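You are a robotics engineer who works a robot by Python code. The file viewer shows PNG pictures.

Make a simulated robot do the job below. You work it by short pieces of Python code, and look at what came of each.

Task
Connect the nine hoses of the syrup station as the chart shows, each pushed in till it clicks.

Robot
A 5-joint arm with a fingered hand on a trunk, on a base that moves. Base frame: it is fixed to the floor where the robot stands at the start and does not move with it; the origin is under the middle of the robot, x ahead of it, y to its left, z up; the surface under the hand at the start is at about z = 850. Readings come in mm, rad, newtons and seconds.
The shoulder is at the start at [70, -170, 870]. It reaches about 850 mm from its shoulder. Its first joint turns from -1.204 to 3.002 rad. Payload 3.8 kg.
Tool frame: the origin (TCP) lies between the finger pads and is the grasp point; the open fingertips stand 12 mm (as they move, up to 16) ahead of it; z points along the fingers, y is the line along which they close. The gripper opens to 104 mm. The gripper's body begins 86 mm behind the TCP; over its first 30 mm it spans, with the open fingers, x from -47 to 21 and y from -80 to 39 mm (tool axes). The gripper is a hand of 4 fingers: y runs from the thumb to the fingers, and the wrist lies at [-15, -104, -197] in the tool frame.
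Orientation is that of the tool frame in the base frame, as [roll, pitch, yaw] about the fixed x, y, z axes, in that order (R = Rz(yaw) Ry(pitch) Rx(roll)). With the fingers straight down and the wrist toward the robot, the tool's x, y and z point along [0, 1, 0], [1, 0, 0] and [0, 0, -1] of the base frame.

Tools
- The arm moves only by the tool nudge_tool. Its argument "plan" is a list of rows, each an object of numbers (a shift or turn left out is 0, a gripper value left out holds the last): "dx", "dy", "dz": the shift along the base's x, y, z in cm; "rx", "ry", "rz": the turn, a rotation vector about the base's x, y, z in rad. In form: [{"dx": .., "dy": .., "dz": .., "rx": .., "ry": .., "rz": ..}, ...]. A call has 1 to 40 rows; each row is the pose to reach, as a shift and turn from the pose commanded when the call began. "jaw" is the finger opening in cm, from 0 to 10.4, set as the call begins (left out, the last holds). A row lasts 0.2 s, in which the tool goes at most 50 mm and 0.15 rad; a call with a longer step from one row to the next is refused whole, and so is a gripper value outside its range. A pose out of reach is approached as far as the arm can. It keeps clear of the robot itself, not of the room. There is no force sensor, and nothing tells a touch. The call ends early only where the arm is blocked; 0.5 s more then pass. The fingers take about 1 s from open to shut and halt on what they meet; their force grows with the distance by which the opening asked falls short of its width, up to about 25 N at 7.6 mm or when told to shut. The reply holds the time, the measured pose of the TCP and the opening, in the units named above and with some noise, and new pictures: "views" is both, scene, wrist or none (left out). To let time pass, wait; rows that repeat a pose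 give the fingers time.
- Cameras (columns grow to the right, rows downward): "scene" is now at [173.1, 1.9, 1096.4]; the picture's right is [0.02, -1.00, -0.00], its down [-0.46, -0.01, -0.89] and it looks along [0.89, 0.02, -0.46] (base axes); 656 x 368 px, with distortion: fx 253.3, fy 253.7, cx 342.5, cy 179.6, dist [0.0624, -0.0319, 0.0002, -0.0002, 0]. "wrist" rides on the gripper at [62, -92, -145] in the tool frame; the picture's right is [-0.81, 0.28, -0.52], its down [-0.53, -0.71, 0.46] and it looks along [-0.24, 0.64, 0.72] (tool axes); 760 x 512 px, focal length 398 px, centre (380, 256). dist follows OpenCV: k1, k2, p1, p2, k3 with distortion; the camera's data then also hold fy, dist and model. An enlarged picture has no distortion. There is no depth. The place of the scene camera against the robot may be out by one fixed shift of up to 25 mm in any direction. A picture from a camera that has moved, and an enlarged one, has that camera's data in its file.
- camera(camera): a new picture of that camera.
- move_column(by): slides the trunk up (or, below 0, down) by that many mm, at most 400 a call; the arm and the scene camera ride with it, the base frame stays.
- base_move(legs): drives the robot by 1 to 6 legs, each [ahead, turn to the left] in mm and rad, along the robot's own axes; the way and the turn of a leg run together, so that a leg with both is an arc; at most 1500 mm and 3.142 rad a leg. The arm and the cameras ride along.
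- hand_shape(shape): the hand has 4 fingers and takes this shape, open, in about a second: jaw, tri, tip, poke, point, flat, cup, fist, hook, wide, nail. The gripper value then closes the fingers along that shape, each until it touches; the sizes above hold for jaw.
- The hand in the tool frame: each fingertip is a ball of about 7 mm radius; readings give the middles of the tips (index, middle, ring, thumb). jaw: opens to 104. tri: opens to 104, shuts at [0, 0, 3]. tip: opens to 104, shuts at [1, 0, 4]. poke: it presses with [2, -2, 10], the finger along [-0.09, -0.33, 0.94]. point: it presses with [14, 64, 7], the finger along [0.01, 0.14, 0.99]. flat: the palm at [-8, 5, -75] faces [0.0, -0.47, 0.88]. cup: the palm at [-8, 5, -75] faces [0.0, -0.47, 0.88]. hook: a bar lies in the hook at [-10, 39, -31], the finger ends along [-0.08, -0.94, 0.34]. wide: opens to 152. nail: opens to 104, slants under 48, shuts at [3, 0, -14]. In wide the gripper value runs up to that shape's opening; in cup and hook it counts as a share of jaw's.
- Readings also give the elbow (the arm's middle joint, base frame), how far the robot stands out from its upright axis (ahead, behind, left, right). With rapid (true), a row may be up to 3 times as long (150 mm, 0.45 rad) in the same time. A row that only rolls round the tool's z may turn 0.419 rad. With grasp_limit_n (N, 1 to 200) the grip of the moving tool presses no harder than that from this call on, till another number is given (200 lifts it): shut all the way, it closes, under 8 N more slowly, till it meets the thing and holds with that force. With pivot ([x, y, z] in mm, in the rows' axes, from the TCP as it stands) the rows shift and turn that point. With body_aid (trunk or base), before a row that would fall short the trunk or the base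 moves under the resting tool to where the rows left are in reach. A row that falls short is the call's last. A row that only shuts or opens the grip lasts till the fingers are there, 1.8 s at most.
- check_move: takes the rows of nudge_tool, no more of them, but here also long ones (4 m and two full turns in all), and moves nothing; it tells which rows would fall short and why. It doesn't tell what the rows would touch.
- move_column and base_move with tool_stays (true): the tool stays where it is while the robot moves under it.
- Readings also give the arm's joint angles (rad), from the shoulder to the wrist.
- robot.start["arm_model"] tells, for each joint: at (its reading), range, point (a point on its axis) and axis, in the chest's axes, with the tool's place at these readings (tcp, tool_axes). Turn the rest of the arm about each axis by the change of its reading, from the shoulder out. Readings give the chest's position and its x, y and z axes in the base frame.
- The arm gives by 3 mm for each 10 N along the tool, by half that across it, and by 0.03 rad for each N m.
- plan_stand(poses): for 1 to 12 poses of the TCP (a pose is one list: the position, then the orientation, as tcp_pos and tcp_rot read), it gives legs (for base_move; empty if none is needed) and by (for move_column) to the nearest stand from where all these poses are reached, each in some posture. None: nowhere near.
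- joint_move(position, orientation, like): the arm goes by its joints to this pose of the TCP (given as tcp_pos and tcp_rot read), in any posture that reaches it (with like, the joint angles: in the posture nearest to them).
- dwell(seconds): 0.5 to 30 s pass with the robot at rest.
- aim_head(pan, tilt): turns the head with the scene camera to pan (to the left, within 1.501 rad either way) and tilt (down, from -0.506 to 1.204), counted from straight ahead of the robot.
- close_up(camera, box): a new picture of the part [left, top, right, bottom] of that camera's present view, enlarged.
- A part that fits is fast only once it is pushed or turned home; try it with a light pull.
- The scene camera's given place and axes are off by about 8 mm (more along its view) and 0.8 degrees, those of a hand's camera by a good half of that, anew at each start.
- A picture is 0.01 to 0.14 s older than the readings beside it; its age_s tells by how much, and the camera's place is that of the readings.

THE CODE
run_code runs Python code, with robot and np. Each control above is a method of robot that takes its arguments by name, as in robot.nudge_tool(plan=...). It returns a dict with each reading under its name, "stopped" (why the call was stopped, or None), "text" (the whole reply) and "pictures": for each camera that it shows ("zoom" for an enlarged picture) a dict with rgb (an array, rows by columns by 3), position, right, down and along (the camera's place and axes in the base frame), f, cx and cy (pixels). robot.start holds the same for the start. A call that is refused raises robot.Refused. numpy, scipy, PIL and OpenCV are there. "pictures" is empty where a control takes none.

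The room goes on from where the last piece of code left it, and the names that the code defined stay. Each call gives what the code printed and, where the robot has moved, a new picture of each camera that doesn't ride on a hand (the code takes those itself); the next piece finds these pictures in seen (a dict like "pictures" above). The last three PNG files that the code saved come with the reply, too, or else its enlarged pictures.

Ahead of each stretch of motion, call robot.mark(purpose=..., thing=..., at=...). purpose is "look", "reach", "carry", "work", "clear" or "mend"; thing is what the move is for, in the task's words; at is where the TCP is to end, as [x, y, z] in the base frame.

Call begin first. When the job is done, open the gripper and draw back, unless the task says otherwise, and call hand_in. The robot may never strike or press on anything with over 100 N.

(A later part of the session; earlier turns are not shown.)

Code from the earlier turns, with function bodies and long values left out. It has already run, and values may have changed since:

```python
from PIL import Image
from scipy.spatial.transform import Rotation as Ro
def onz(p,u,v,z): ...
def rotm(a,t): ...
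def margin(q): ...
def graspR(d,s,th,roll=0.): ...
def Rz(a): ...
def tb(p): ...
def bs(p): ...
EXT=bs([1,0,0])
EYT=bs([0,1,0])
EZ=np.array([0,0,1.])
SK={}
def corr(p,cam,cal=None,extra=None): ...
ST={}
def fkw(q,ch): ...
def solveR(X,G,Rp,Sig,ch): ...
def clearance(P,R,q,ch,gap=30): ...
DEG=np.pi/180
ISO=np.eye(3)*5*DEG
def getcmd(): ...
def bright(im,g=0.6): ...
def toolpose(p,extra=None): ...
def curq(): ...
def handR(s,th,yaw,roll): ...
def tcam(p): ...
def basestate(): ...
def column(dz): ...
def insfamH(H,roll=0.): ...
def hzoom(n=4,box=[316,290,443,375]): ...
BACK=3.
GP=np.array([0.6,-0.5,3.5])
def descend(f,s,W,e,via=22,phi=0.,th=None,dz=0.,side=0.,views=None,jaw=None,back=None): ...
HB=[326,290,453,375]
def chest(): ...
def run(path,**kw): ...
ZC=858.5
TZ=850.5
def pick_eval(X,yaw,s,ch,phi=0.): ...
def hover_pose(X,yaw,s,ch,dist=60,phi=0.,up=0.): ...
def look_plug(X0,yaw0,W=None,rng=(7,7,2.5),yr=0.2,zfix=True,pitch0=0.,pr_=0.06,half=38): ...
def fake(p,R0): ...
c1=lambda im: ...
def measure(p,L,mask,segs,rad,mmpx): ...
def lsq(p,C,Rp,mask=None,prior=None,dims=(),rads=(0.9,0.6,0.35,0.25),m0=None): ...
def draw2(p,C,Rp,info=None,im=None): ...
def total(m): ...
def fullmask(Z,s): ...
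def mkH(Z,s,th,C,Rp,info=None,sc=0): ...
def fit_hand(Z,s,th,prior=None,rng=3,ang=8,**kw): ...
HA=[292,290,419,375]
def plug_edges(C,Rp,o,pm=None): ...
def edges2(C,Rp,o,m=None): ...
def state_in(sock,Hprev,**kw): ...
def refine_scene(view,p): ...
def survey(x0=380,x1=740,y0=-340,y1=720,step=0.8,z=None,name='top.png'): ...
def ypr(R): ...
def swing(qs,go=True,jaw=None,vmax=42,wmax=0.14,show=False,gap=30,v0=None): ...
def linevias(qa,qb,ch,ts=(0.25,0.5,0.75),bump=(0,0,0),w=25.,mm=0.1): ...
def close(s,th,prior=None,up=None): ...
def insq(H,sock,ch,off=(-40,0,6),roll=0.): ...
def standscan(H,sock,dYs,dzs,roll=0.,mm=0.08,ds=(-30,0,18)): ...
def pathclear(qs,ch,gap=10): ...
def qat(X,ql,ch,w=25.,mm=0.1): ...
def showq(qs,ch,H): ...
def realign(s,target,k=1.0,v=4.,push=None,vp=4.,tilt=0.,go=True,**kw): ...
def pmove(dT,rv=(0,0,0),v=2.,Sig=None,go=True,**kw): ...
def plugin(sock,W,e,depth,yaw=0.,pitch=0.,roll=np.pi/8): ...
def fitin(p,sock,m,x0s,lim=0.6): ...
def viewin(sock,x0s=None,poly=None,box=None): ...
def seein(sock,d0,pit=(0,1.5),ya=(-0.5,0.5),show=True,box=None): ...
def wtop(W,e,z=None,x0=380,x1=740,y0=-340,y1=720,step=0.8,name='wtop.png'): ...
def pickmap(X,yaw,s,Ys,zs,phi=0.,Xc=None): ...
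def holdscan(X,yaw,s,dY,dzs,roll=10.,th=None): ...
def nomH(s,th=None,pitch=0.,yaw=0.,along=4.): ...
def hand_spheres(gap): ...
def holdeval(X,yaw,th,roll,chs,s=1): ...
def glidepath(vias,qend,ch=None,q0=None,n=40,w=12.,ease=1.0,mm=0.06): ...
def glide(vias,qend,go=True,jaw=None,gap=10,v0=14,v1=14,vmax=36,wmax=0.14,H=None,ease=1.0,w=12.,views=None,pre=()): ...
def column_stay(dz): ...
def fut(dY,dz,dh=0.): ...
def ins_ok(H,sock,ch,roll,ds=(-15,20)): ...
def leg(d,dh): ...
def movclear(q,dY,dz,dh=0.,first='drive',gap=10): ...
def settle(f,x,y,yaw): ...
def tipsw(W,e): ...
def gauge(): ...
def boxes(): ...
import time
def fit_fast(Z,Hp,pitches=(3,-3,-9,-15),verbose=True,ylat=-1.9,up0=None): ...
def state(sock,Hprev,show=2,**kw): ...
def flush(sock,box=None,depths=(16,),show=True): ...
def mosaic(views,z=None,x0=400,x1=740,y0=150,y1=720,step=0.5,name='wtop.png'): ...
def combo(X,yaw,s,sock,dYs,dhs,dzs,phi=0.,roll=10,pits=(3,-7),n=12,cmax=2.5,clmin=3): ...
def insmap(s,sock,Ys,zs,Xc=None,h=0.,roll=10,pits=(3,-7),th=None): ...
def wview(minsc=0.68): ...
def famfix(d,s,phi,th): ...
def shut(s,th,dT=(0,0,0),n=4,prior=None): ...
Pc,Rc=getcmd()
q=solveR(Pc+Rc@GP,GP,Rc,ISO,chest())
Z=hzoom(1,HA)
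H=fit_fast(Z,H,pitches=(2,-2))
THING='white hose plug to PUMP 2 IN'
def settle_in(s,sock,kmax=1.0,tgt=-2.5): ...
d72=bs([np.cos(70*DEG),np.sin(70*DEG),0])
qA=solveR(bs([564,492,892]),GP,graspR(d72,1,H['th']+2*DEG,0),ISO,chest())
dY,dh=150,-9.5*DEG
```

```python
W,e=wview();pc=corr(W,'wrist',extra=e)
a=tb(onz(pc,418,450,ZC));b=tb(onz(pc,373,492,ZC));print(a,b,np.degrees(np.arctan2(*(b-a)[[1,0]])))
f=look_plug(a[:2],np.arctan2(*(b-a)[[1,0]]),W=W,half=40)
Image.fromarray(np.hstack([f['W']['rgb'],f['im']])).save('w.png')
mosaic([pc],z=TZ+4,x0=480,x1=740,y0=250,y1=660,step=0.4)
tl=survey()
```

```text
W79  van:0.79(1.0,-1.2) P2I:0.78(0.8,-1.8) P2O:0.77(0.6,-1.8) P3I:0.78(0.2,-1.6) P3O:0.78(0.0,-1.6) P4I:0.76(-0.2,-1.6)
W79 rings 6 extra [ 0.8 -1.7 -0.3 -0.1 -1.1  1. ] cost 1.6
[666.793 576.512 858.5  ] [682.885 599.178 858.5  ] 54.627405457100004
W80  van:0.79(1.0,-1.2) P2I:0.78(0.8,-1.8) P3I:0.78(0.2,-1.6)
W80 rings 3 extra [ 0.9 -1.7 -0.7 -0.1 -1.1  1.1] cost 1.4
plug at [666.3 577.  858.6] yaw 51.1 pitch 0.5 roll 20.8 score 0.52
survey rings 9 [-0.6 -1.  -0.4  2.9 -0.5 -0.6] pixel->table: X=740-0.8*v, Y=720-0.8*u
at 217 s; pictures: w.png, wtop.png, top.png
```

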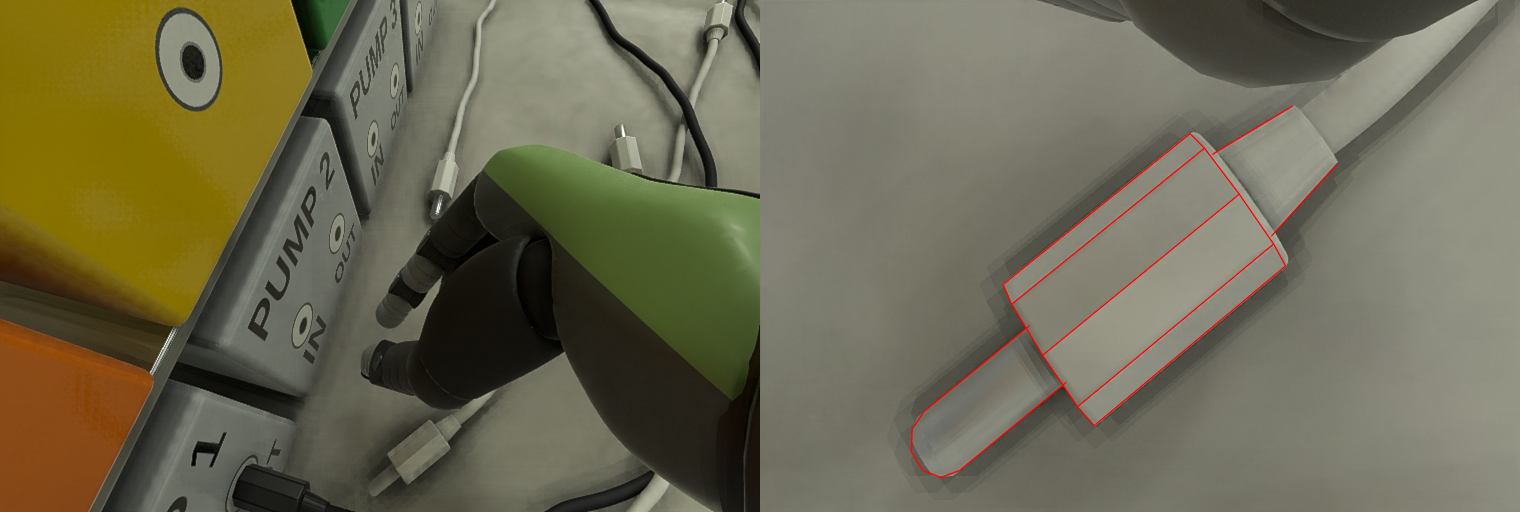

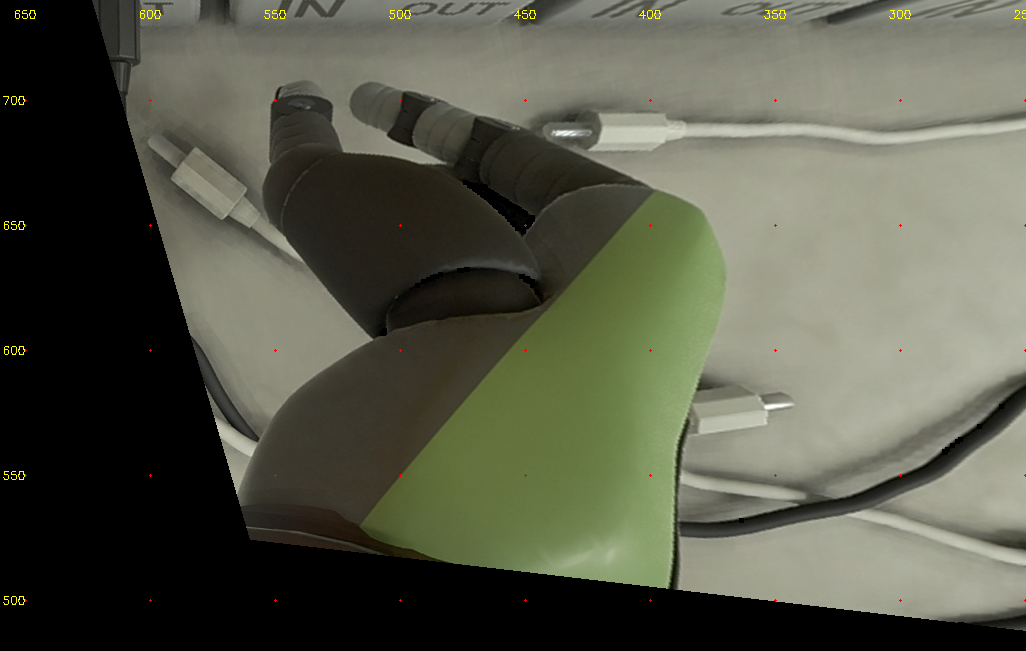

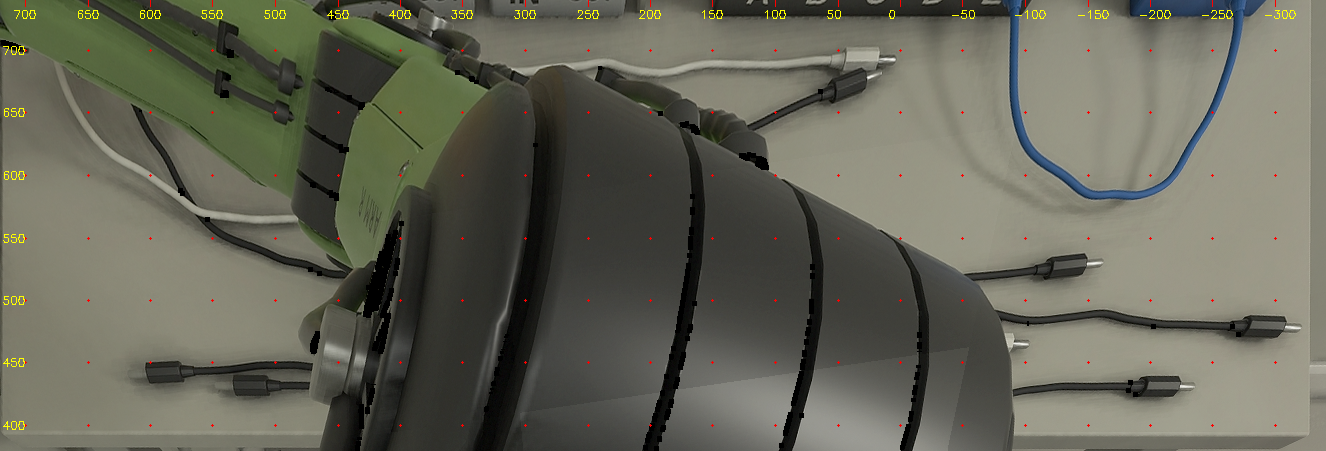

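```python
for dz in (30,0,-30,-60,-90,-120):
    for phi in (0,3):
        a=pick_eval([666.3,577],51.1*DEG,1,fut(0,dz),phi*DEG);print(dz,phi,a and (round(float(a['cost']),1),a['th'],a['dev'],a['q'],a['cl']))
    print('    ins',[ins_ok(nomH(1,pitch=p_),'P2I',fut(0,dz),12) for p_ in (0,-8)])
```

```text
30 0 (27.5, np.float64(23.5), array([9.3, 3.7, 3. ]), array([ 0.17,  0.69,  1.05, -1.13,  2.1 ]), (19.6, 'idxDIP', 'table'))
30 3 (10.3, np.float64(26.4), array([6.5, 2.1, 1.6]), array([ 0.14,  0.69,  1.07, -1.11,  2.17]), (18.5, 'idxDIP', 'table'))
    ins [{'roll': 17, 'q3': 0.66, 'm': 0.12, 'cl': (16.5, 'idxDIP', 'rack')}, None]
0 0 (12.9, np.float64(26.0), array([7. , 2.4, 1.9]), array([ 0.11,  0.73,  1.19, -1.22,  2.16]), (20.0, 'idxDIP', 'table'))
0 3 (2.8, np.float64(29.3), array([3.6, 1. , 0.7]), array([ 0.08,  0.74,  1.21, -1.19,  2.24]), (18.6, 'idxDIP', 'table'))
    ins [{'roll': 15, 'q3': 0.77, 'm': 0.15, 'cl': (16.5, 'idxDIP', 'rack')}, {'roll': 12, 'q3': 0.57, 'm': 0.32, 'cl': (3.1, 'cam', 'rack')}]
-30 0 (3.9, np.float64(28.9), array([4.1, 1.3, 1. ]), array([ 0.06,  0.77,  1.31, -1.29,  2.22]), (20.1, 'idxDIP', 'table'))
-30 3 (0.0, np.float64(32.6), array([0.4, 0.1, 0.1]), array([ 0.02,  0.78,  1.34, -1.25,  2.31]), (18.3, 'ringKn', 'table'))
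    ins [{'roll': 13, 'q3': 0.87, 'm': 0.18, 'cl': (16.5, 'idxDIP', 'rack')}, {'roll': 10, 'q3': 0.69, 'm': 0.23, 'cl': (3.1, 'cam', 'rack')}]
-60 0 (0.2, np.float64(32.1), array([0.9, 0.2, 0.2]), array([ 0.02,  0.82,  1.43, -1.35,  2.29]), (19.2, 'ringKn', 'table'))
-60 3 (1.7, np.float64(36.2), array([-3.2, -0.7, -0.5]), array([-0.03,  0.83,  1.45, -1.3 ,  2.39]), (15.6, 'ringKn', 'table'))
    ins [{'roll': 11, 'q3': 0.95, 'm': 0.16, 'cl': (16.5, 'idxDIP', 'rack')}, {'roll': 8, 'q3': 0.78, 'm': 0.14, 'cl': (3.1, 'cam', 'rack')}]
-90 0 (1.3, np.float64(35.7), array([-2.7, -0.7, -0.5]), array([-0.03,  0.87,  1.53, -1.41,  2.37]), (16.5, 'ringKn', 'table'))
-90 3 (7.6, np.float64(40.0), array([-7. , -1.3, -0.9]), array([-0.08,  0.89,  1.55, -1.34,  2.48]), (12.6, 'ringKn', 'table'))
    ins [{'roll': 10, 'q3': 1.01, 'm': 0.08, 'cl': (16.5, 'idxDIP', 'rack')}, {'roll': 7, 'q3': 0.86, 'm': 0.05, 'cl': (3.1, 'cam', 'rack')}]
-120 0 (7.4, np.float64(39.5), array([-6.5, -1.5, -1.1]), array([-0.07,  0.93,  1.62, -1.45,  2.45]), (13.5, 'ringKn', 'table'))
-120 3 None
    ins [{'roll': 9, 'q3': 1.07, 'm': -0.0, 'cl': (16.5, 'idxDIP', 'rack')}, {'roll': 7, 'q3': 0.93, 'm': -0.03, 'cl': (3.1, 'cam', 'rack')}]
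at 217 s; pictures: none, as the robot has not moved
```

```python
robot.mark(purpose='mend',thing='pick up the white hose plug that slipped',at=[float(v) for v in bs([664,574,ZC+3])])
hov,fin=hover_pose([666.3,577],51.1*DEG,1,fut(0,-30),dist=45,phi=3*DEG,up=3);print(tb(hov['P']),hov['q'].round(2))
r=glide([],hov['q'],gap=27,vmax=30,v0=16,v1=16,jaw=26)
print(movclear(curq(),0,-30,gap=26))
column(-30)
f=look_plug([666.3,577],51.1*DEG)
Image.fromarray(np.hstack([f['W']['rgb'],f['im']])).save('w.png')
```

```text
[649.545 552.045 901.656] [-0.17  0.9   1.59 -1.33  2.54]
rows 7 min clear (45.5, 'idxDIP', 'rack') min margin 0.19
t 219.3 tcp [648.7 553.5 929.1] err [-0.9  1.4 -2.7] [1. 2. 4.] gap 25.7 trunk+0 stopped: None
   push 0 N, side lean 0.0
(54.6, 'ringKn', 'table')
t 220.3 chest z 1325.1 tcp [648.8 552.2 901.5] tcp-cmd (array([-0.6, -0.2,  0.4]), array([0., 1., 0.])) None
W82  P2I:0.82(0.6,-0.2) P2O:0.81(0.4,-0.2) P3O:0.81(0.4,-0.2) P4I:0.85(0.6,-0.2) P4O:0.84(0.6,-0.2)
W82 rings 5 extra [-0.5  0.6 -0.6  0.2 -0.3  0.2] cost 1.1
plug at [666.8 576.4 858.3] yaw 50.8 pitch -0.2 roll 24.7 score 0.88
at 220 s; pictures: scene, w.png
```

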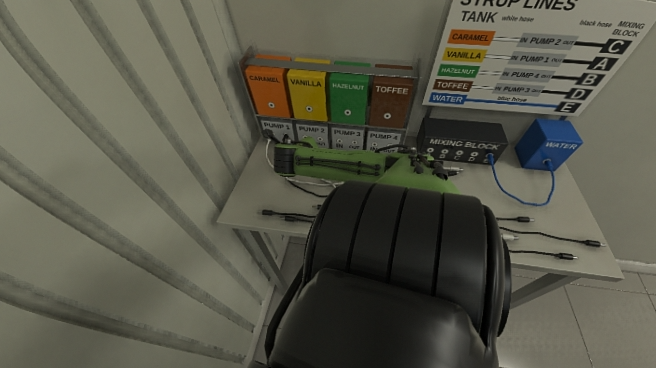

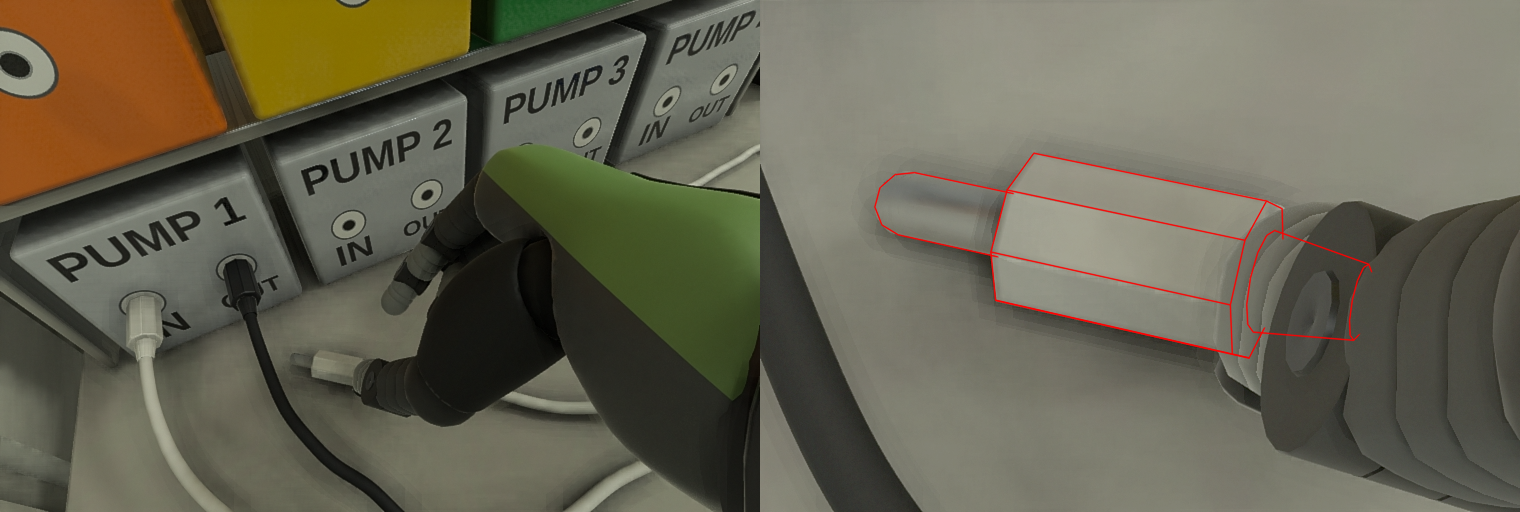

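```python
settle(f,666.6,576.6,51*DEG)
th,r=descend(f,1,f['W'],f['e'],dz=1.4,phi=3*DEG,side=0.7);gauge()
f2=look_plug([666.6,576.6],51*DEG,half=34);print('tips in table frame',np.round(tipsw(f2['W'],f2['e']),1))
Image.fromarray(np.hstack([f2['W']['rgb'],f2['im']])).save('w.png')
```

```text
theta 32.7 dev [0.3 0.1 0.1] off [ 0.5 -2.3 -0.3] q [ 0.03  0.78  1.34 -1.26  2.31]
rows 4 min clear (19.5, 'ringKn', 'table') min margin 0.52
t 221.5 tcp [663.7 573.3 861.7] err [-0.1 -0.6 -1.1] [-1. -0.  3.] gap 25.7 trunk+0 stopped: None
   push 2 N, side lean -0.3
tips [[0.6, 19.6, 4.3], [0.0, -21.3, 3.1]] gap 25.7
W83  P2I:0.80(1.4,-0.6) P2O:0.79(1.2,-0.6) P3I:0.81(1.0,-0.6) P3O:0.79(1.0,-0.6) P4I:0.84(1.0,-0.6)
W83 rings 5 extra [-1.  -1.  -1.1  0.3 -1.3 -0.1] cost 1.8
plug at [666.7 576.2 858.4] yaw 51.3 pitch 0.2 roll 22.8 score 1.55
tips in table frame [[681.1 561.9 859.3]
 [648.5 586.6 862.1]]
at 222 s; pictures: scene, w.png
```

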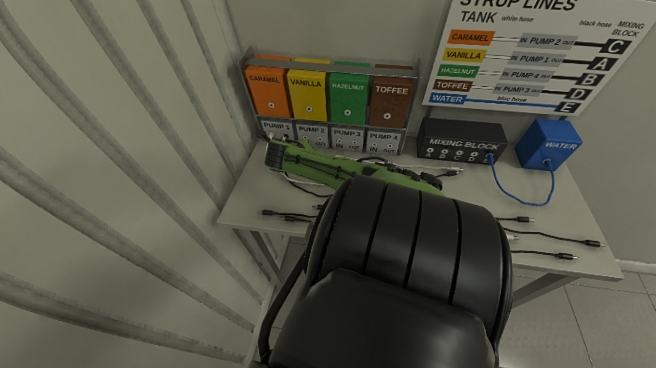

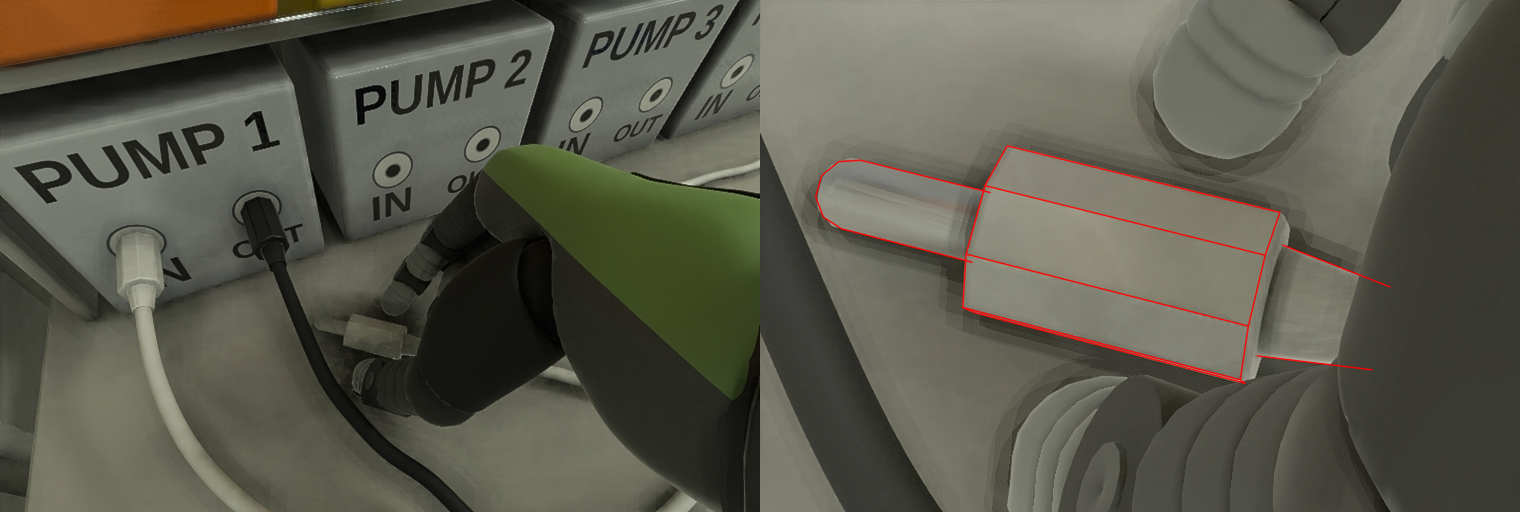

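```python
def shut(s,th,dT=(0,0,0),n=4,prior=None,jaw=0):
    Pc,Rc=getcmd();q0=solveR(Pc+Rc@GP+bs(dT)*0.5,GP,Rc,ISO,chest());q=solveR(Pc+Rc@GP+bs(dT),GP,Rc,ISO,chest())
    run([q0]+[q]*(n-1),jaw=jaw);gauge()
    Z=hzoom(1,HB if s<0 else HA)
    H=fit_hand(Z,s,th,prior=np.array([BACK,1.2 if s>0 else -2,-0.5,0,0,0.]) if prior is None else prior,rng=3,ang=7)
    Image.fromarray(np.hstack([H['im'],bright(Z['rgb'])])).save('w.png');return H
H=shut(1,th,dT=(0,0,-0.9),jaw=6)
```

```text
t 223.4 tcp [663.7 573.9 861.2] err [-0.1  0.  -0.7] [-1. -2.  6.] gap 10.7 trunk+0 stopped: None
   push 4 N, side lean -0.2
tips [[1.5, 9.8, 4.2], [0.2, -15.5, 1.7]] gap 10.7
in hand: along,side,up [ 2.28  2.46 -0.62] pitch,yaw,roll [-0.4  2.2 -5.7] score 1.50 cost 1.8 n 17 tip [26.7 -4.1 20.7] spread 0.0 coarse [26.7 -3.9 21. ]
at 223 s; pictures: scene, w.png
```

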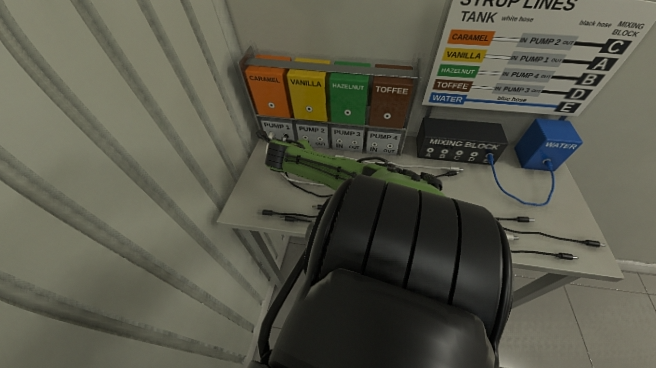

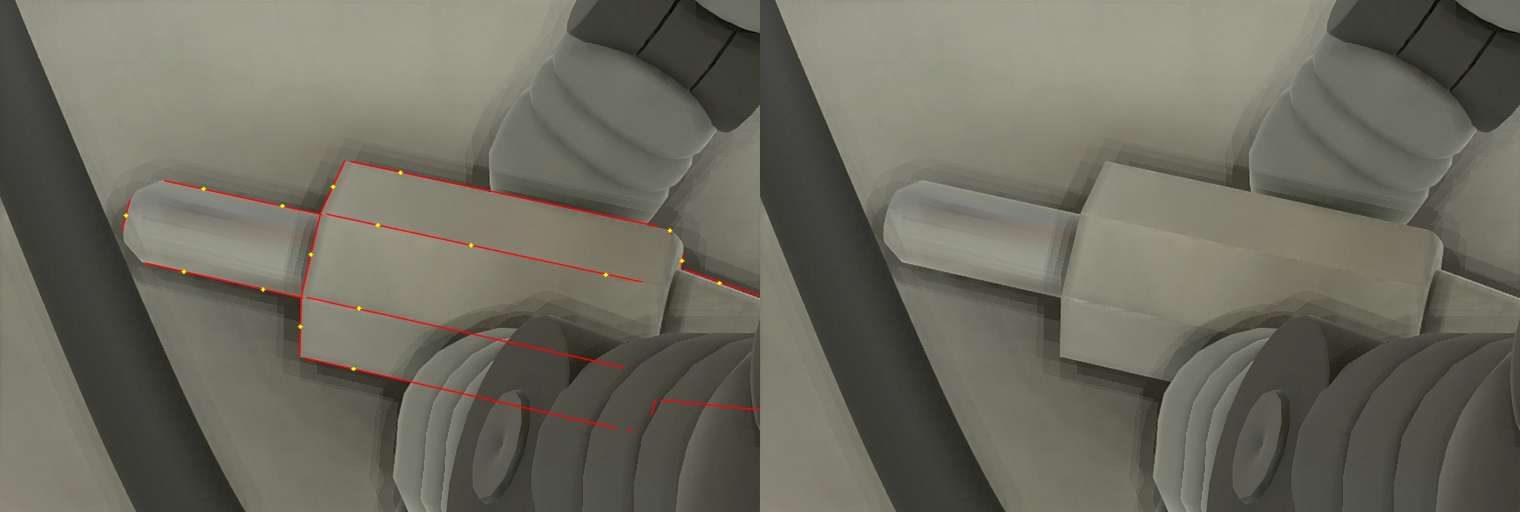

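```python
def insq(H,sock,ch,off=(-40,0,6),roll=0.,yaw=0.,tilt=0.):
    R,Sig=insfamH(H,roll*DEG);M=Rz(yaw*DEG)@rotm(-EYT,tilt*DEG)
    return solveR(SK[sock]+bs(off),H['tip'],M@R,M@Sig,ch)
def enter(sock,H,bias=(0,0),depth=3.8,pitches=(3,-2,-7,-13),maxang=13.5,tries=2):
    for i in range(tries):
        s=state(sock,H,pitches=pitches);H=s['H'];pitches=(2,-3)
        ang=np.hypot(s['yaw'],s['tilt'])
        if H['sc']<7 or np.abs(s['rel'][1:]).max()>12:print('no entry: fit doubtful');return s,False
        if ang>maxang or np.hypot(*s['rel'][1:])>5.5 or s['rel'][0]<-9:
            k=0 if ang<=maxang-3 else settle_in(s,sock,kmax=1-7/ang)
            if i<tries-1:realign(s,[-3,0,0],k=k,v=6);continue
            if ang>maxang:print('no entry: too askew');return s,False
        robot.mark(purpose='work',thing='push '+THING.replace(' to ',' into '),at=[float(v) for v in ST['P']+20*EXT])
        realign(s,[-1.6,bias[0],bias[1]],k=0,push=depth,v=5,vp=3);gauge()
        Z=hzoom(1,HA if H['s']>0 else HB);Image.fromarray(np.hstack([s['im'],bright(Z['rgb'])])).save('w.png')
        return s,True
end=insq(H,'P2I',chest(),off=(-5.5,-1,0.3),roll=12,yaw=5)
_=glide([[668,563,872],[678,545,890]],end['q'],go=False,H=H,vmax=22,v0=12,v1=10)
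robot.mark(purpose='carry',thing=THING,at=[float(v) for v in SK['P2I']-20*EXT])
r=glide([[668,563,872],[678,545,890]],end['q'],vmax=22,v0=12,v1=10,jaw=2.5);gauge()
s,ok=enter('P2I',H,bias=(-0.3,0))
```

```text
rows 7 min clear (29.2, 'idxDIP', 'table') min margin 0.26
   [665. 573. 863.] [ 0.04  0.78  1.34 -1.3   2.34] [0.64 0.77 0.01] [ 0.74 -0.67 -0.06]
   [669. 560. 876.] [ 0.13  0.76  1.3  -1.5   2.47] [ 0.81  0.58 -0.  ] [ 0.55 -0.83 -0.09]
   [676. 547. 888.] [ 0.25  0.75  1.2  -1.65  2.59] [ 0.93  0.36 -0.01] [ 0.32 -0.94 -0.11]
   [690. 536. 896.] [ 0.37  0.75  1.04 -1.72  2.72] [ 0.99  0.12 -0.  ] [ 0.08 -0.99 -0.15]
rows 7 min clear (29.2, 'idxDIP', 'table') min margin 0.26
t 225.5 tcp [692.1 532.9 897.9] err [ 1.2 -0.1 -1.1] [-4.  5. -1.] gap 11.6 trunk+0 stopped: None
   push 0 N, side lean 0.0
tips [[1.0, 9.2, 4.6], [-0.3, -15.0, 3.3]] gap 11.6
in hand: along,side,up [ 2.66  2.64 -2.71] pitch,yaw,roll [-2.9  4.6 -3.7] merit 9.0 cost 2.5 n 15 tip [26.5 -5.5 21.6] others [np.float64(8.7), np.float64(8.5), np.float64(8.2), np.float64(6.4)]
tip rel socket [-4.3 -2.5 -0.9] yaw 7.0 tilt 2.5 tool-cmd [ 0.9 -3.  -0.5] gap 11.6 tips [[1.0, 9.2, 4.6], [-0.3, -15.0, 3.3]] rings ['van', 'P2I', 'P2O', 'P3I', 'P3O'] extra [ 2.   0.   0.   0.4 -1.8  1.4]
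turn deg [0. 0. 0.] roll 0.7 shift [2.7 2.2 0.9] clear (30.3, 'idxDIP', 'rack') q [ 0.41  0.75  0.97 -1.68  2.73] m 0.26
t 229.2 tcp [700.  534.8 898.6] err [ 0.9 -0.4 -1.3] [-3.  7. -0.] gap 3.1 trunk+0 stopped: None
   push 0 N, side lean 0.0
tips [[2.7, 4.1, 2.9], [-0.3, -6.8, 1.7]] gap 3.1
at 229 s; pictures: scene, w.png
```

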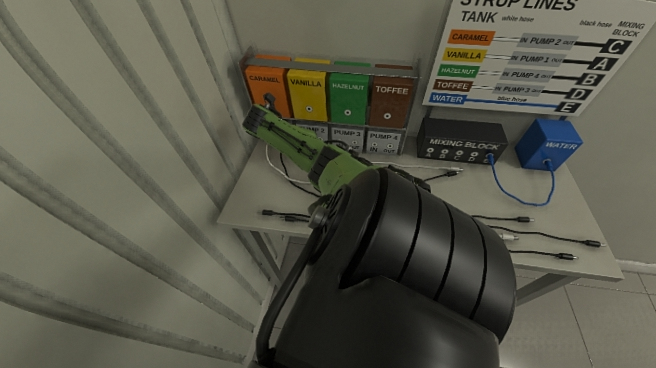

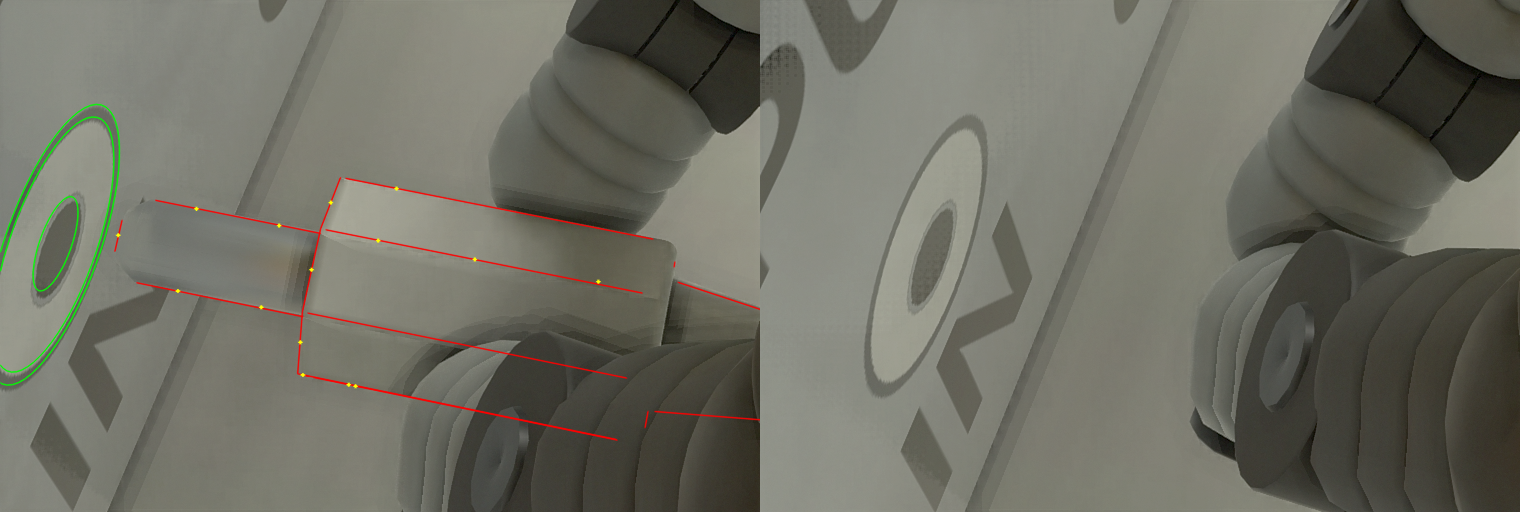

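```python
W,e=wview();pc=corr(W,'wrist',extra=e)
Image.fromarray(W['rgb']).save('w.png')
mosaic([pc],z=TZ+4,x0=480,x1=740,y0=250,y1=660,step=0.4)
```

```text
W85  van:0.81(1.4,-1.8) P2I:0.79(1.6,-1.4) P2O:0.78(1.4,-1.4) P3I:0.78(1.6,-1.2) P3O:0.74(2.2,-1.0)
W85 rings 5 extra [ 0.1  0.2 -1.  -0.1 -1.3  1.7] cost 4.5
at 229 s; pictures: w.png, wtop.png
```

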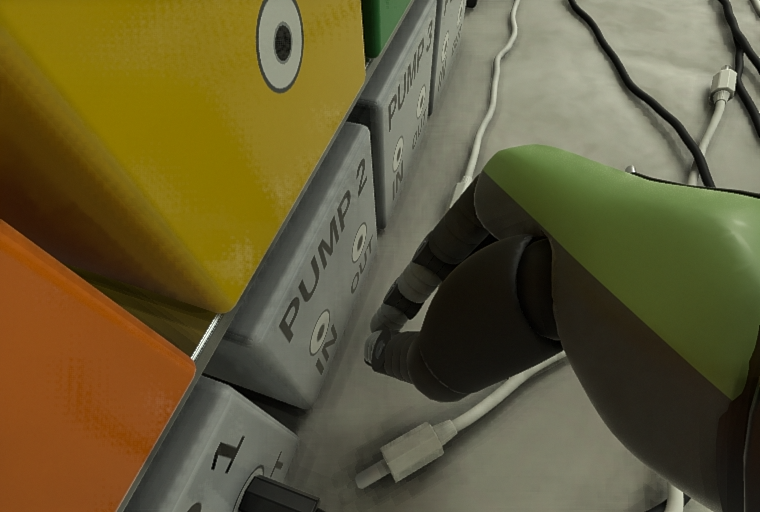

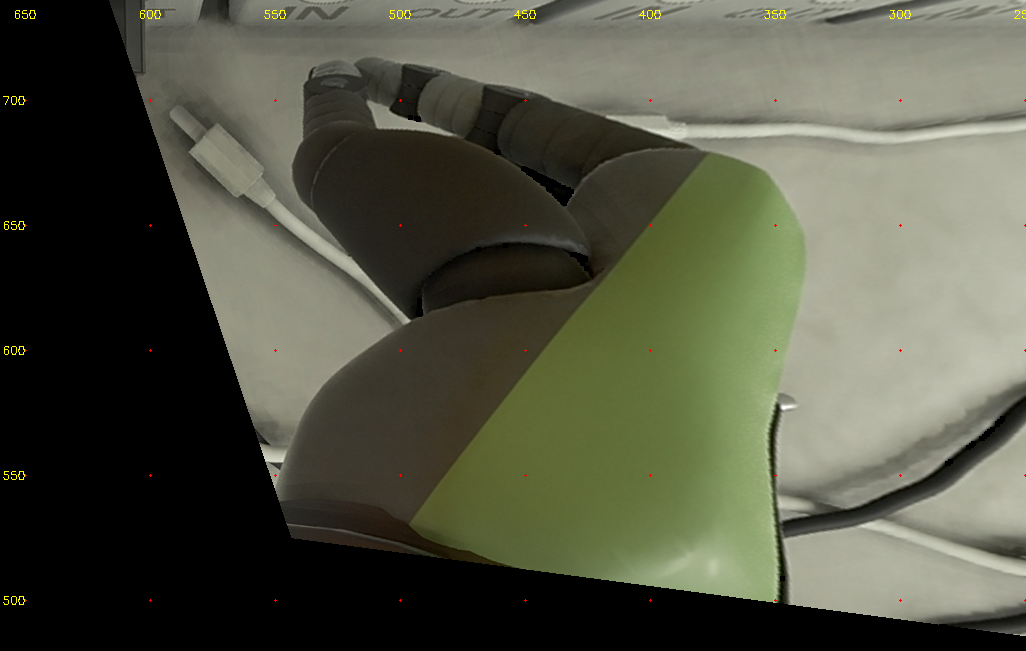

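```python
a=tb(onz(pc,412,450,ZC));b=tb(onz(pc,358,481,ZC));print(a,np.degrees(np.arctan2(*(b-a)[[1,0]])))
f=look_plug(a[:2],np.arctan2(*(b-a)[[1,0]]),W=W,half=40)
def tryat(X,yaw,s=1,ch=None,phi=0.,th=33.,sig=(5,3,5)):
    d=bs([np.cos(yaw*DEG),np.sin(yaw*DEG),0]);R=graspR(d,s,th*DEG,phi*DEG);Sig=np.array([np.cross(EZ,d)*sig[0],d*sig[1],EZ*sig[2]]).T*DEG
    q=solveR(bs(X),GP,R,Sig,ch or chest())
    if q is None:print(X,yaw,'none');return
    u=q['u']*sig;print(X,yaw,'theta %.0f roll %.0f yaw %.0f'%(th-u[0],phi+u[1],yaw+u[2]),q['q'].round(2),'m %.2f'%margin(q['q']),clearance(q['P'],q['R'],q['q'],ch or chest(),12));return q
for X,y in (([566,510,866],88),([575,545,872],70),([560,610,865],85),([688,420,876],90),([673,568,860],45)):tryat(X,y)
Image.fromarray(f['im']).save('w.png')
```

```text
[675.868 569.711 858.5  ] 45.51321091438913
W86  van:0.81(1.4,-1.8) P2I:0.79(1.6,-1.4) P2O:0.78(1.4,-1.4)
W86 rings 3 extra [-1.3  0.1 -1.3 -0.2 -1.   1.8] cost 3.7
plug at [675.8 570.3 858.9] yaw 45.8 pitch -0.8 roll 25.5 score 0.76
[566, 510, 866] 88 theta 30 roll 1 yaw 87 [-0.72  1.18  1.82 -0.87  2.56] m 0.43 (27.7, 'idxDIP', 'table')
[575, 545, 872] 70 theta 32 roll 0 yaw 70 [-0.38  0.91  1.79 -1.21  2.39] m 0.61 (33.4, 'idxDIP', 'table')
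[560, 610, 865] 85 theta 33 roll -0 yaw 85 [-0.24  0.81  1.68 -1.    2.07] m 0.83 (26.4, 'idxDIP', 'table')
[688, 420, 876] 90 none
[673, 568, 860] 45 theta 30 roll 2 yaw 47 [ 0.07  0.78  1.29 -1.32  2.3 ] m 0.69 (21.1, 'idxDIP', 'table')
at 229 s; pictures: w.png
```

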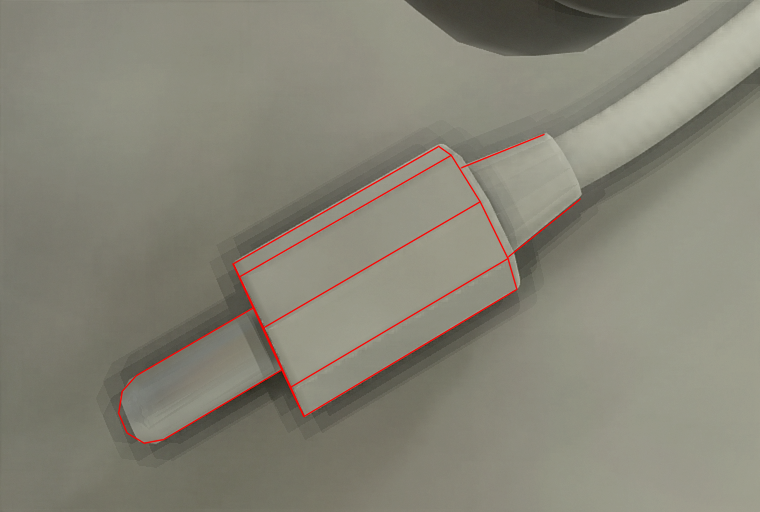

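```python
robot.mark(purpose='mend',thing='pick up the white hose plug that slipped',at=[float(v) for v in bs([674,568,ZC+3])])
settle(f,675.8,570.3,45.8*DEG)
hov,fin=hover_pose([675.8,570.3],45.8*DEG,1,chest(),dist=32,phi=3*DEG,up=2);print(tb(hov['P']),hov['q'].round(2),(fin['u']*[3,1,1.5]).round(1))
r=glide([[682,545,897]],hov['q'],gap=26,vmax=26,v0=14,v1=12,jaw=25);gauge()
f=look_plug([675.8,570.3],45.8*DEG)
Image.fromarray(np.hstack([f['W']['rgb'],f['im']])).save('w.png')
```

```text
[661.775 552.702 890.105] [-0.06  0.84  1.48 -1.38  2.48] [1.3 0.3 0.2]
rows 6 min clear (35.7, 'idxDIP', 'rack') min margin 0.34
t 231.1 tcp [660.6 552.9 889.9] err [-1.3  0.1 -0.3] [-1.  1. -4.] gap 26.7 trunk+0 stopped: None
   push 0 N, side lean 0.2
tips [[-0.1, 19.1, 3.5], [-0.2, -21.1, 3.2]] gap 26.7
W87  P2I:0.82(0.2,-0.6) P2O:0.81(0.4,-0.6) P3O:0.83(0.8,-0.4) P4I:0.86(1.4,-0.2) P4O:0.85(1.8,-0.2)
W87 rings 5 extra [ 0.  -0.7 -1.3 -0.4  0.2  0.9] cost 1.3
plug at [676.  569.7 858.8] yaw 46.0 pitch 0.3 roll 24.1 score 0.93
at 231 s; pictures: scene, w.png
```

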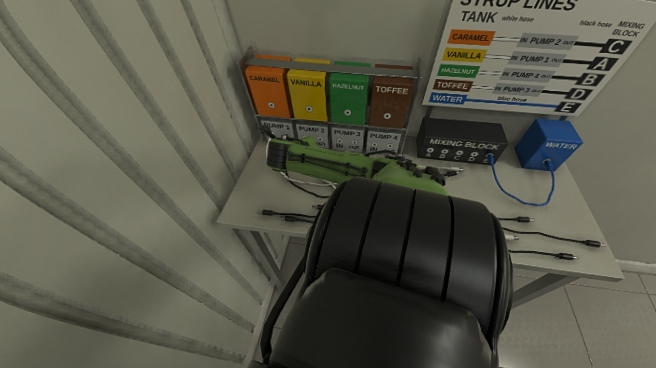

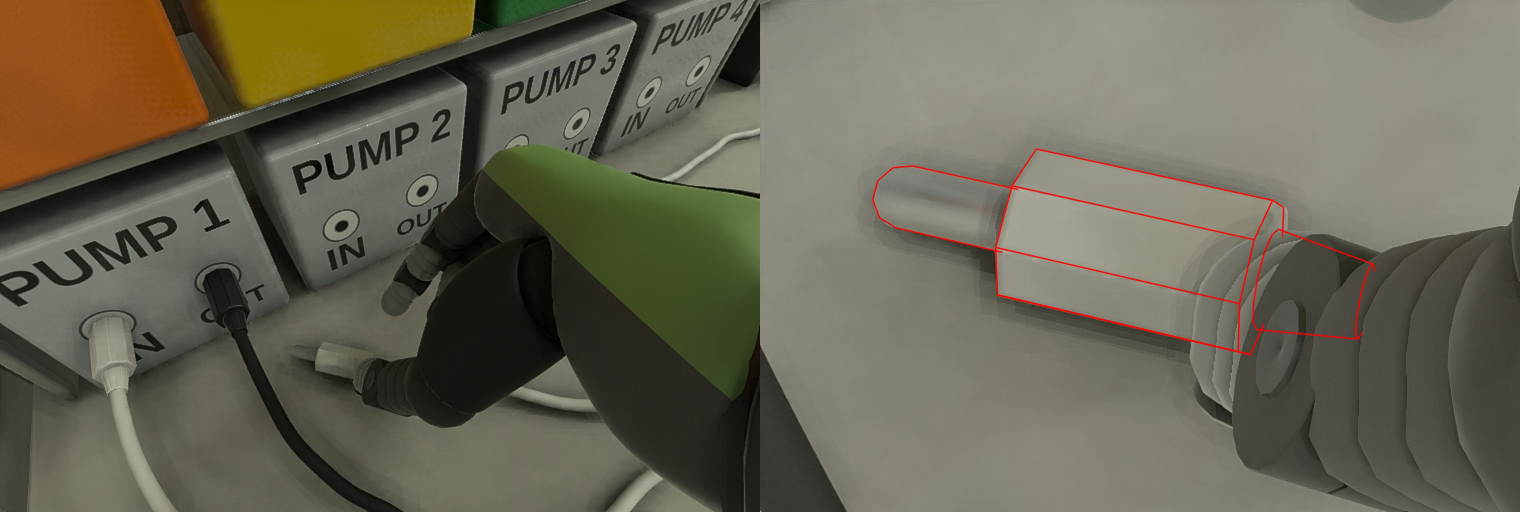

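```python
settle(f,675.9,570,45.9*DEG)
th,r=descend(f,1,f['W'],f['e'],dz=0.9,phi=3*DEG,side=2.9);gauge()
f2=look_plug([675.9,570],45.9*DEG,half=34);print('tips in table frame',np.round(tipsw(f2['W'],f2['e']),1))
Pt,Rt=toolpose(f2['W'],f2['e']);print('plug in tool',(Rt.T@(f2['C']-Pt)).round(1))
Image.fromarray(np.hstack([f2['W']['rgb'],f2['im']])).save('w.png')
```

```text
theta 31.9 dev [1.1 0.3 0.2] off [ 1.1 -2.9 -0.3] q [ 0.07  0.78  1.29 -1.3   2.34]
rows 4 min clear (19.5, 'idxDIP', 'table') min margin 0.55
t 232.1 tcp [671.  565.4 863.5] err [-2.6 -1.1  1.3] [-5.  2. -4.] gap 26.8 trunk+0 stopped: None
   push 5 N, side lean -0.6
tips [[-0.1, 19.1, 3.5], [-0.2, -21.1, 3.2]] gap 26.8
W88  P2I:0.81(1.4,-0.6) P2O:0.80(1.2,-0.6) P3I:0.81(1.2,-0.6) P3O:0.80(1.0,-0.6) P4I:0.84(0.8,-0.6)
W88 rings 5 extra [-0.3 -0.  -0.1  0.  -1.4  0.3] cost 2.5
plug at [676.2 569.5 858.8] yaw 45.7 pitch -0.2 roll 23.1 score 1.60
tips in table frame [[688.6 551.8 858.7]
 [659.7 579.5 861.1]]
plug in tool [ 2.8 -2.1  6.6]
at 232 s; pictures: scene, w.png
```

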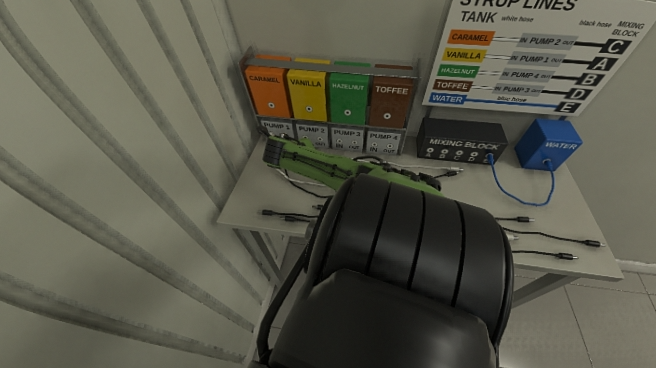

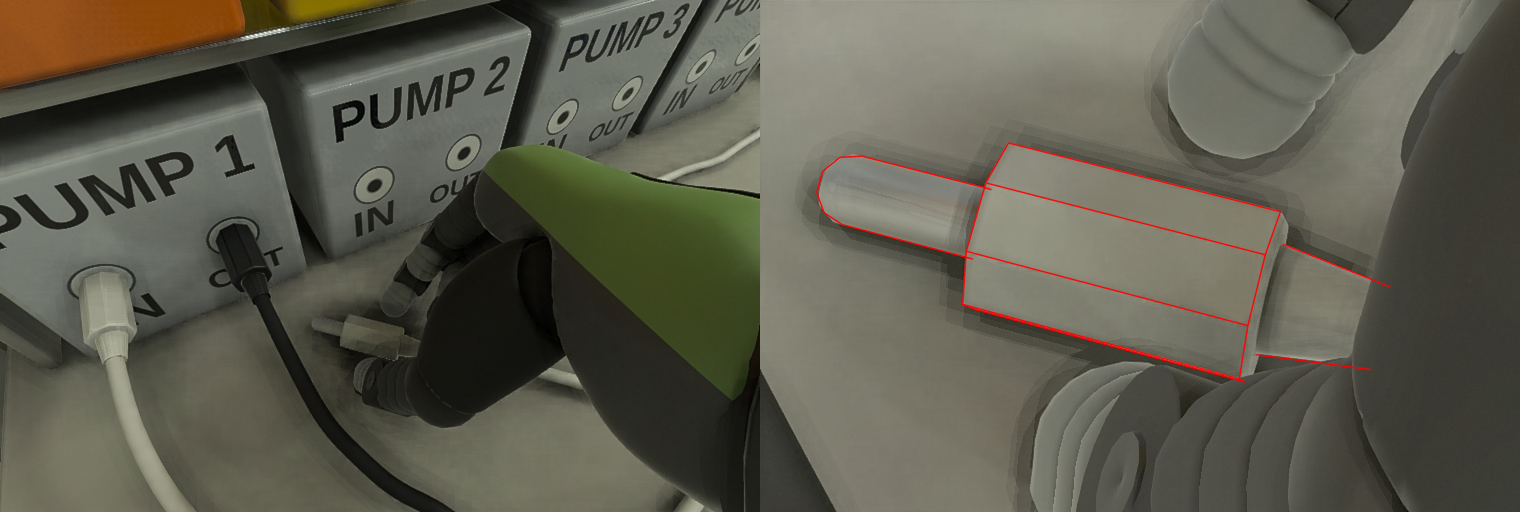

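```python
H=shut(1,th,dT=(0.7,-0.7,0.2),jaw=5.5)
def realup(H,tips=None):
    t=np.array(ST['tips'] if tips is None else tips)[[0,3]];R0=handR(H['s'],H['th'],0,0);e=H['e']
    u=R0[:,2]-e*(e@R0[:,2]);u/=np.linalg.norm(u);l=np.cross(u,e)
    rel=[((x-H['C'])@e,(x-H['C'])@l,(x-H['C'])@u) for x in t];print('tips rel. plug (along, side, up): index',np.round(rel[0],1),'thumb',np.round(rel[1],1))
realup(H)
```

```text
t 233.8 tcp [673.5 566.8 863.2] err [-0.8  1.   0.8] [-4.  4. -2.] gap 11.8 trunk+0 stopped: None
   push 4 N, side lean -0.2
tips [[1.1, 11.5, 3.3], [-0.2, -11.1, 1.8]] gap 11.8
in hand: along,side,up [4.53 0.52 0.32] pitch,yaw,roll [-0.5 -5.2  3.1] score 1.21 cost 1.9 n 17 tip [29.3  1.6 20.6] spread 0.0 coarse [29.4  2.1 21.6]
tips rel. plug (along, side, up): index [ -3.1 -12.8   0.1] thumb [-7.   9.5  0.8]
at 234 s; pictures: scene, w.png
```

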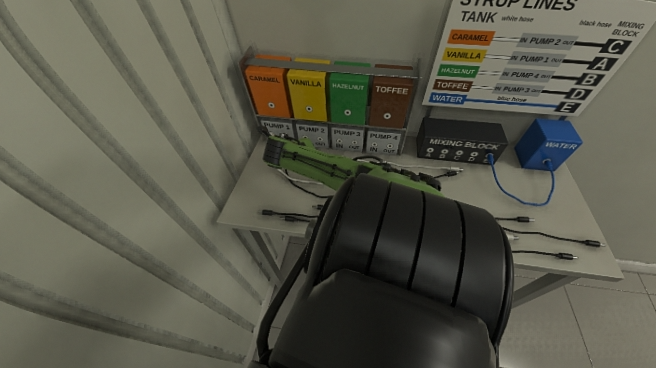

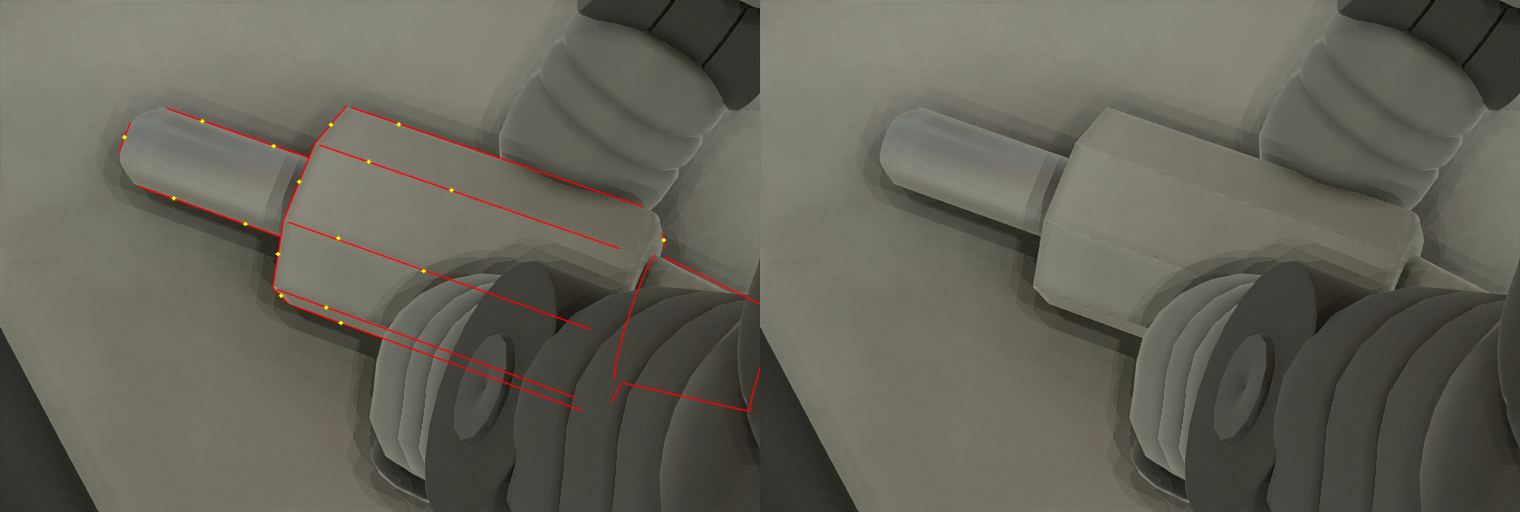

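```python
HA2=[284,290,411,375]
def fit_quick(Z,Hp,starts=((0,0),(-5,4)),ylat=None):
    s,th=Hp['s'],Hp['th'];p=tcam(Z);m=fullmask(Z,s);R0=handR(s,th,0,0);t=np.array(Z.get('tips',ST['tips']))[[0,3]]
    y0=(t[0,1]+t[1,1])/2-0.6 if ylat is None else ylat;up0=float(np.clip(Hp['x'][2]-0.7,-2,3))
    def pri(c,R):
        e=R[:,0];Xp=c+e*((GP-c)@e)
        return np.array([(Xp[1]-y0)/0.9,((Xp-GP)@R0[:,2]-up0)/1.5])
    res=[]
    for dp,dy in starts:
        M=rotm(R0[:,1],dp*DEG)@rotm(R0[:,2],dy*DEG*s);C,Rp,inf=lsq(p,GP+M@(Hp['C']-GP),M@Hp['R'],m,pri,rads=(1.3,0.8,0.45,0.28));res.append((inf['cost']-1.2*inf['w'].sum(),C,Rp,inf))
        if res[-1][0]<-10:break
    res.sort(key=lambda t:t[0]);sc,C,Rp,inf=res[0]
    return mkH(Z,s,th,C,Rp,inf,-sc)
def hprint(H):
    x=H['x'];print('in hand: along,side,up',x[:3].round(2),'pitch,yaw,roll',(np.array([x[3]/15,x[4]/15,x[5]/8])/DEG).round(1),'merit %.1f'%H['sc'],'tip',H['tip'].round(1))
t0=time.time();Z=hzoom(1,HA2);t1=time.time();Hq=fit_quick(Z,H);t2=time.time();hprint(Hq);print(t1-t0,t2-t1)
t0=time.time();q=solveR(bs([690,540,896]),GP,*insfamH(H),chest());print(time.time()-t0)
```

```text
in hand: along,side,up [4.59 0.38 0.12] pitch,yaw,roll [-0.6 -5.1  3.3] merit 13.0 tip [29.3  1.7 20.8]
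1.0236320495605469 0.07877922058105469
0.0030896663665771484
at 234 s; pictures: 778_zoom.png
```

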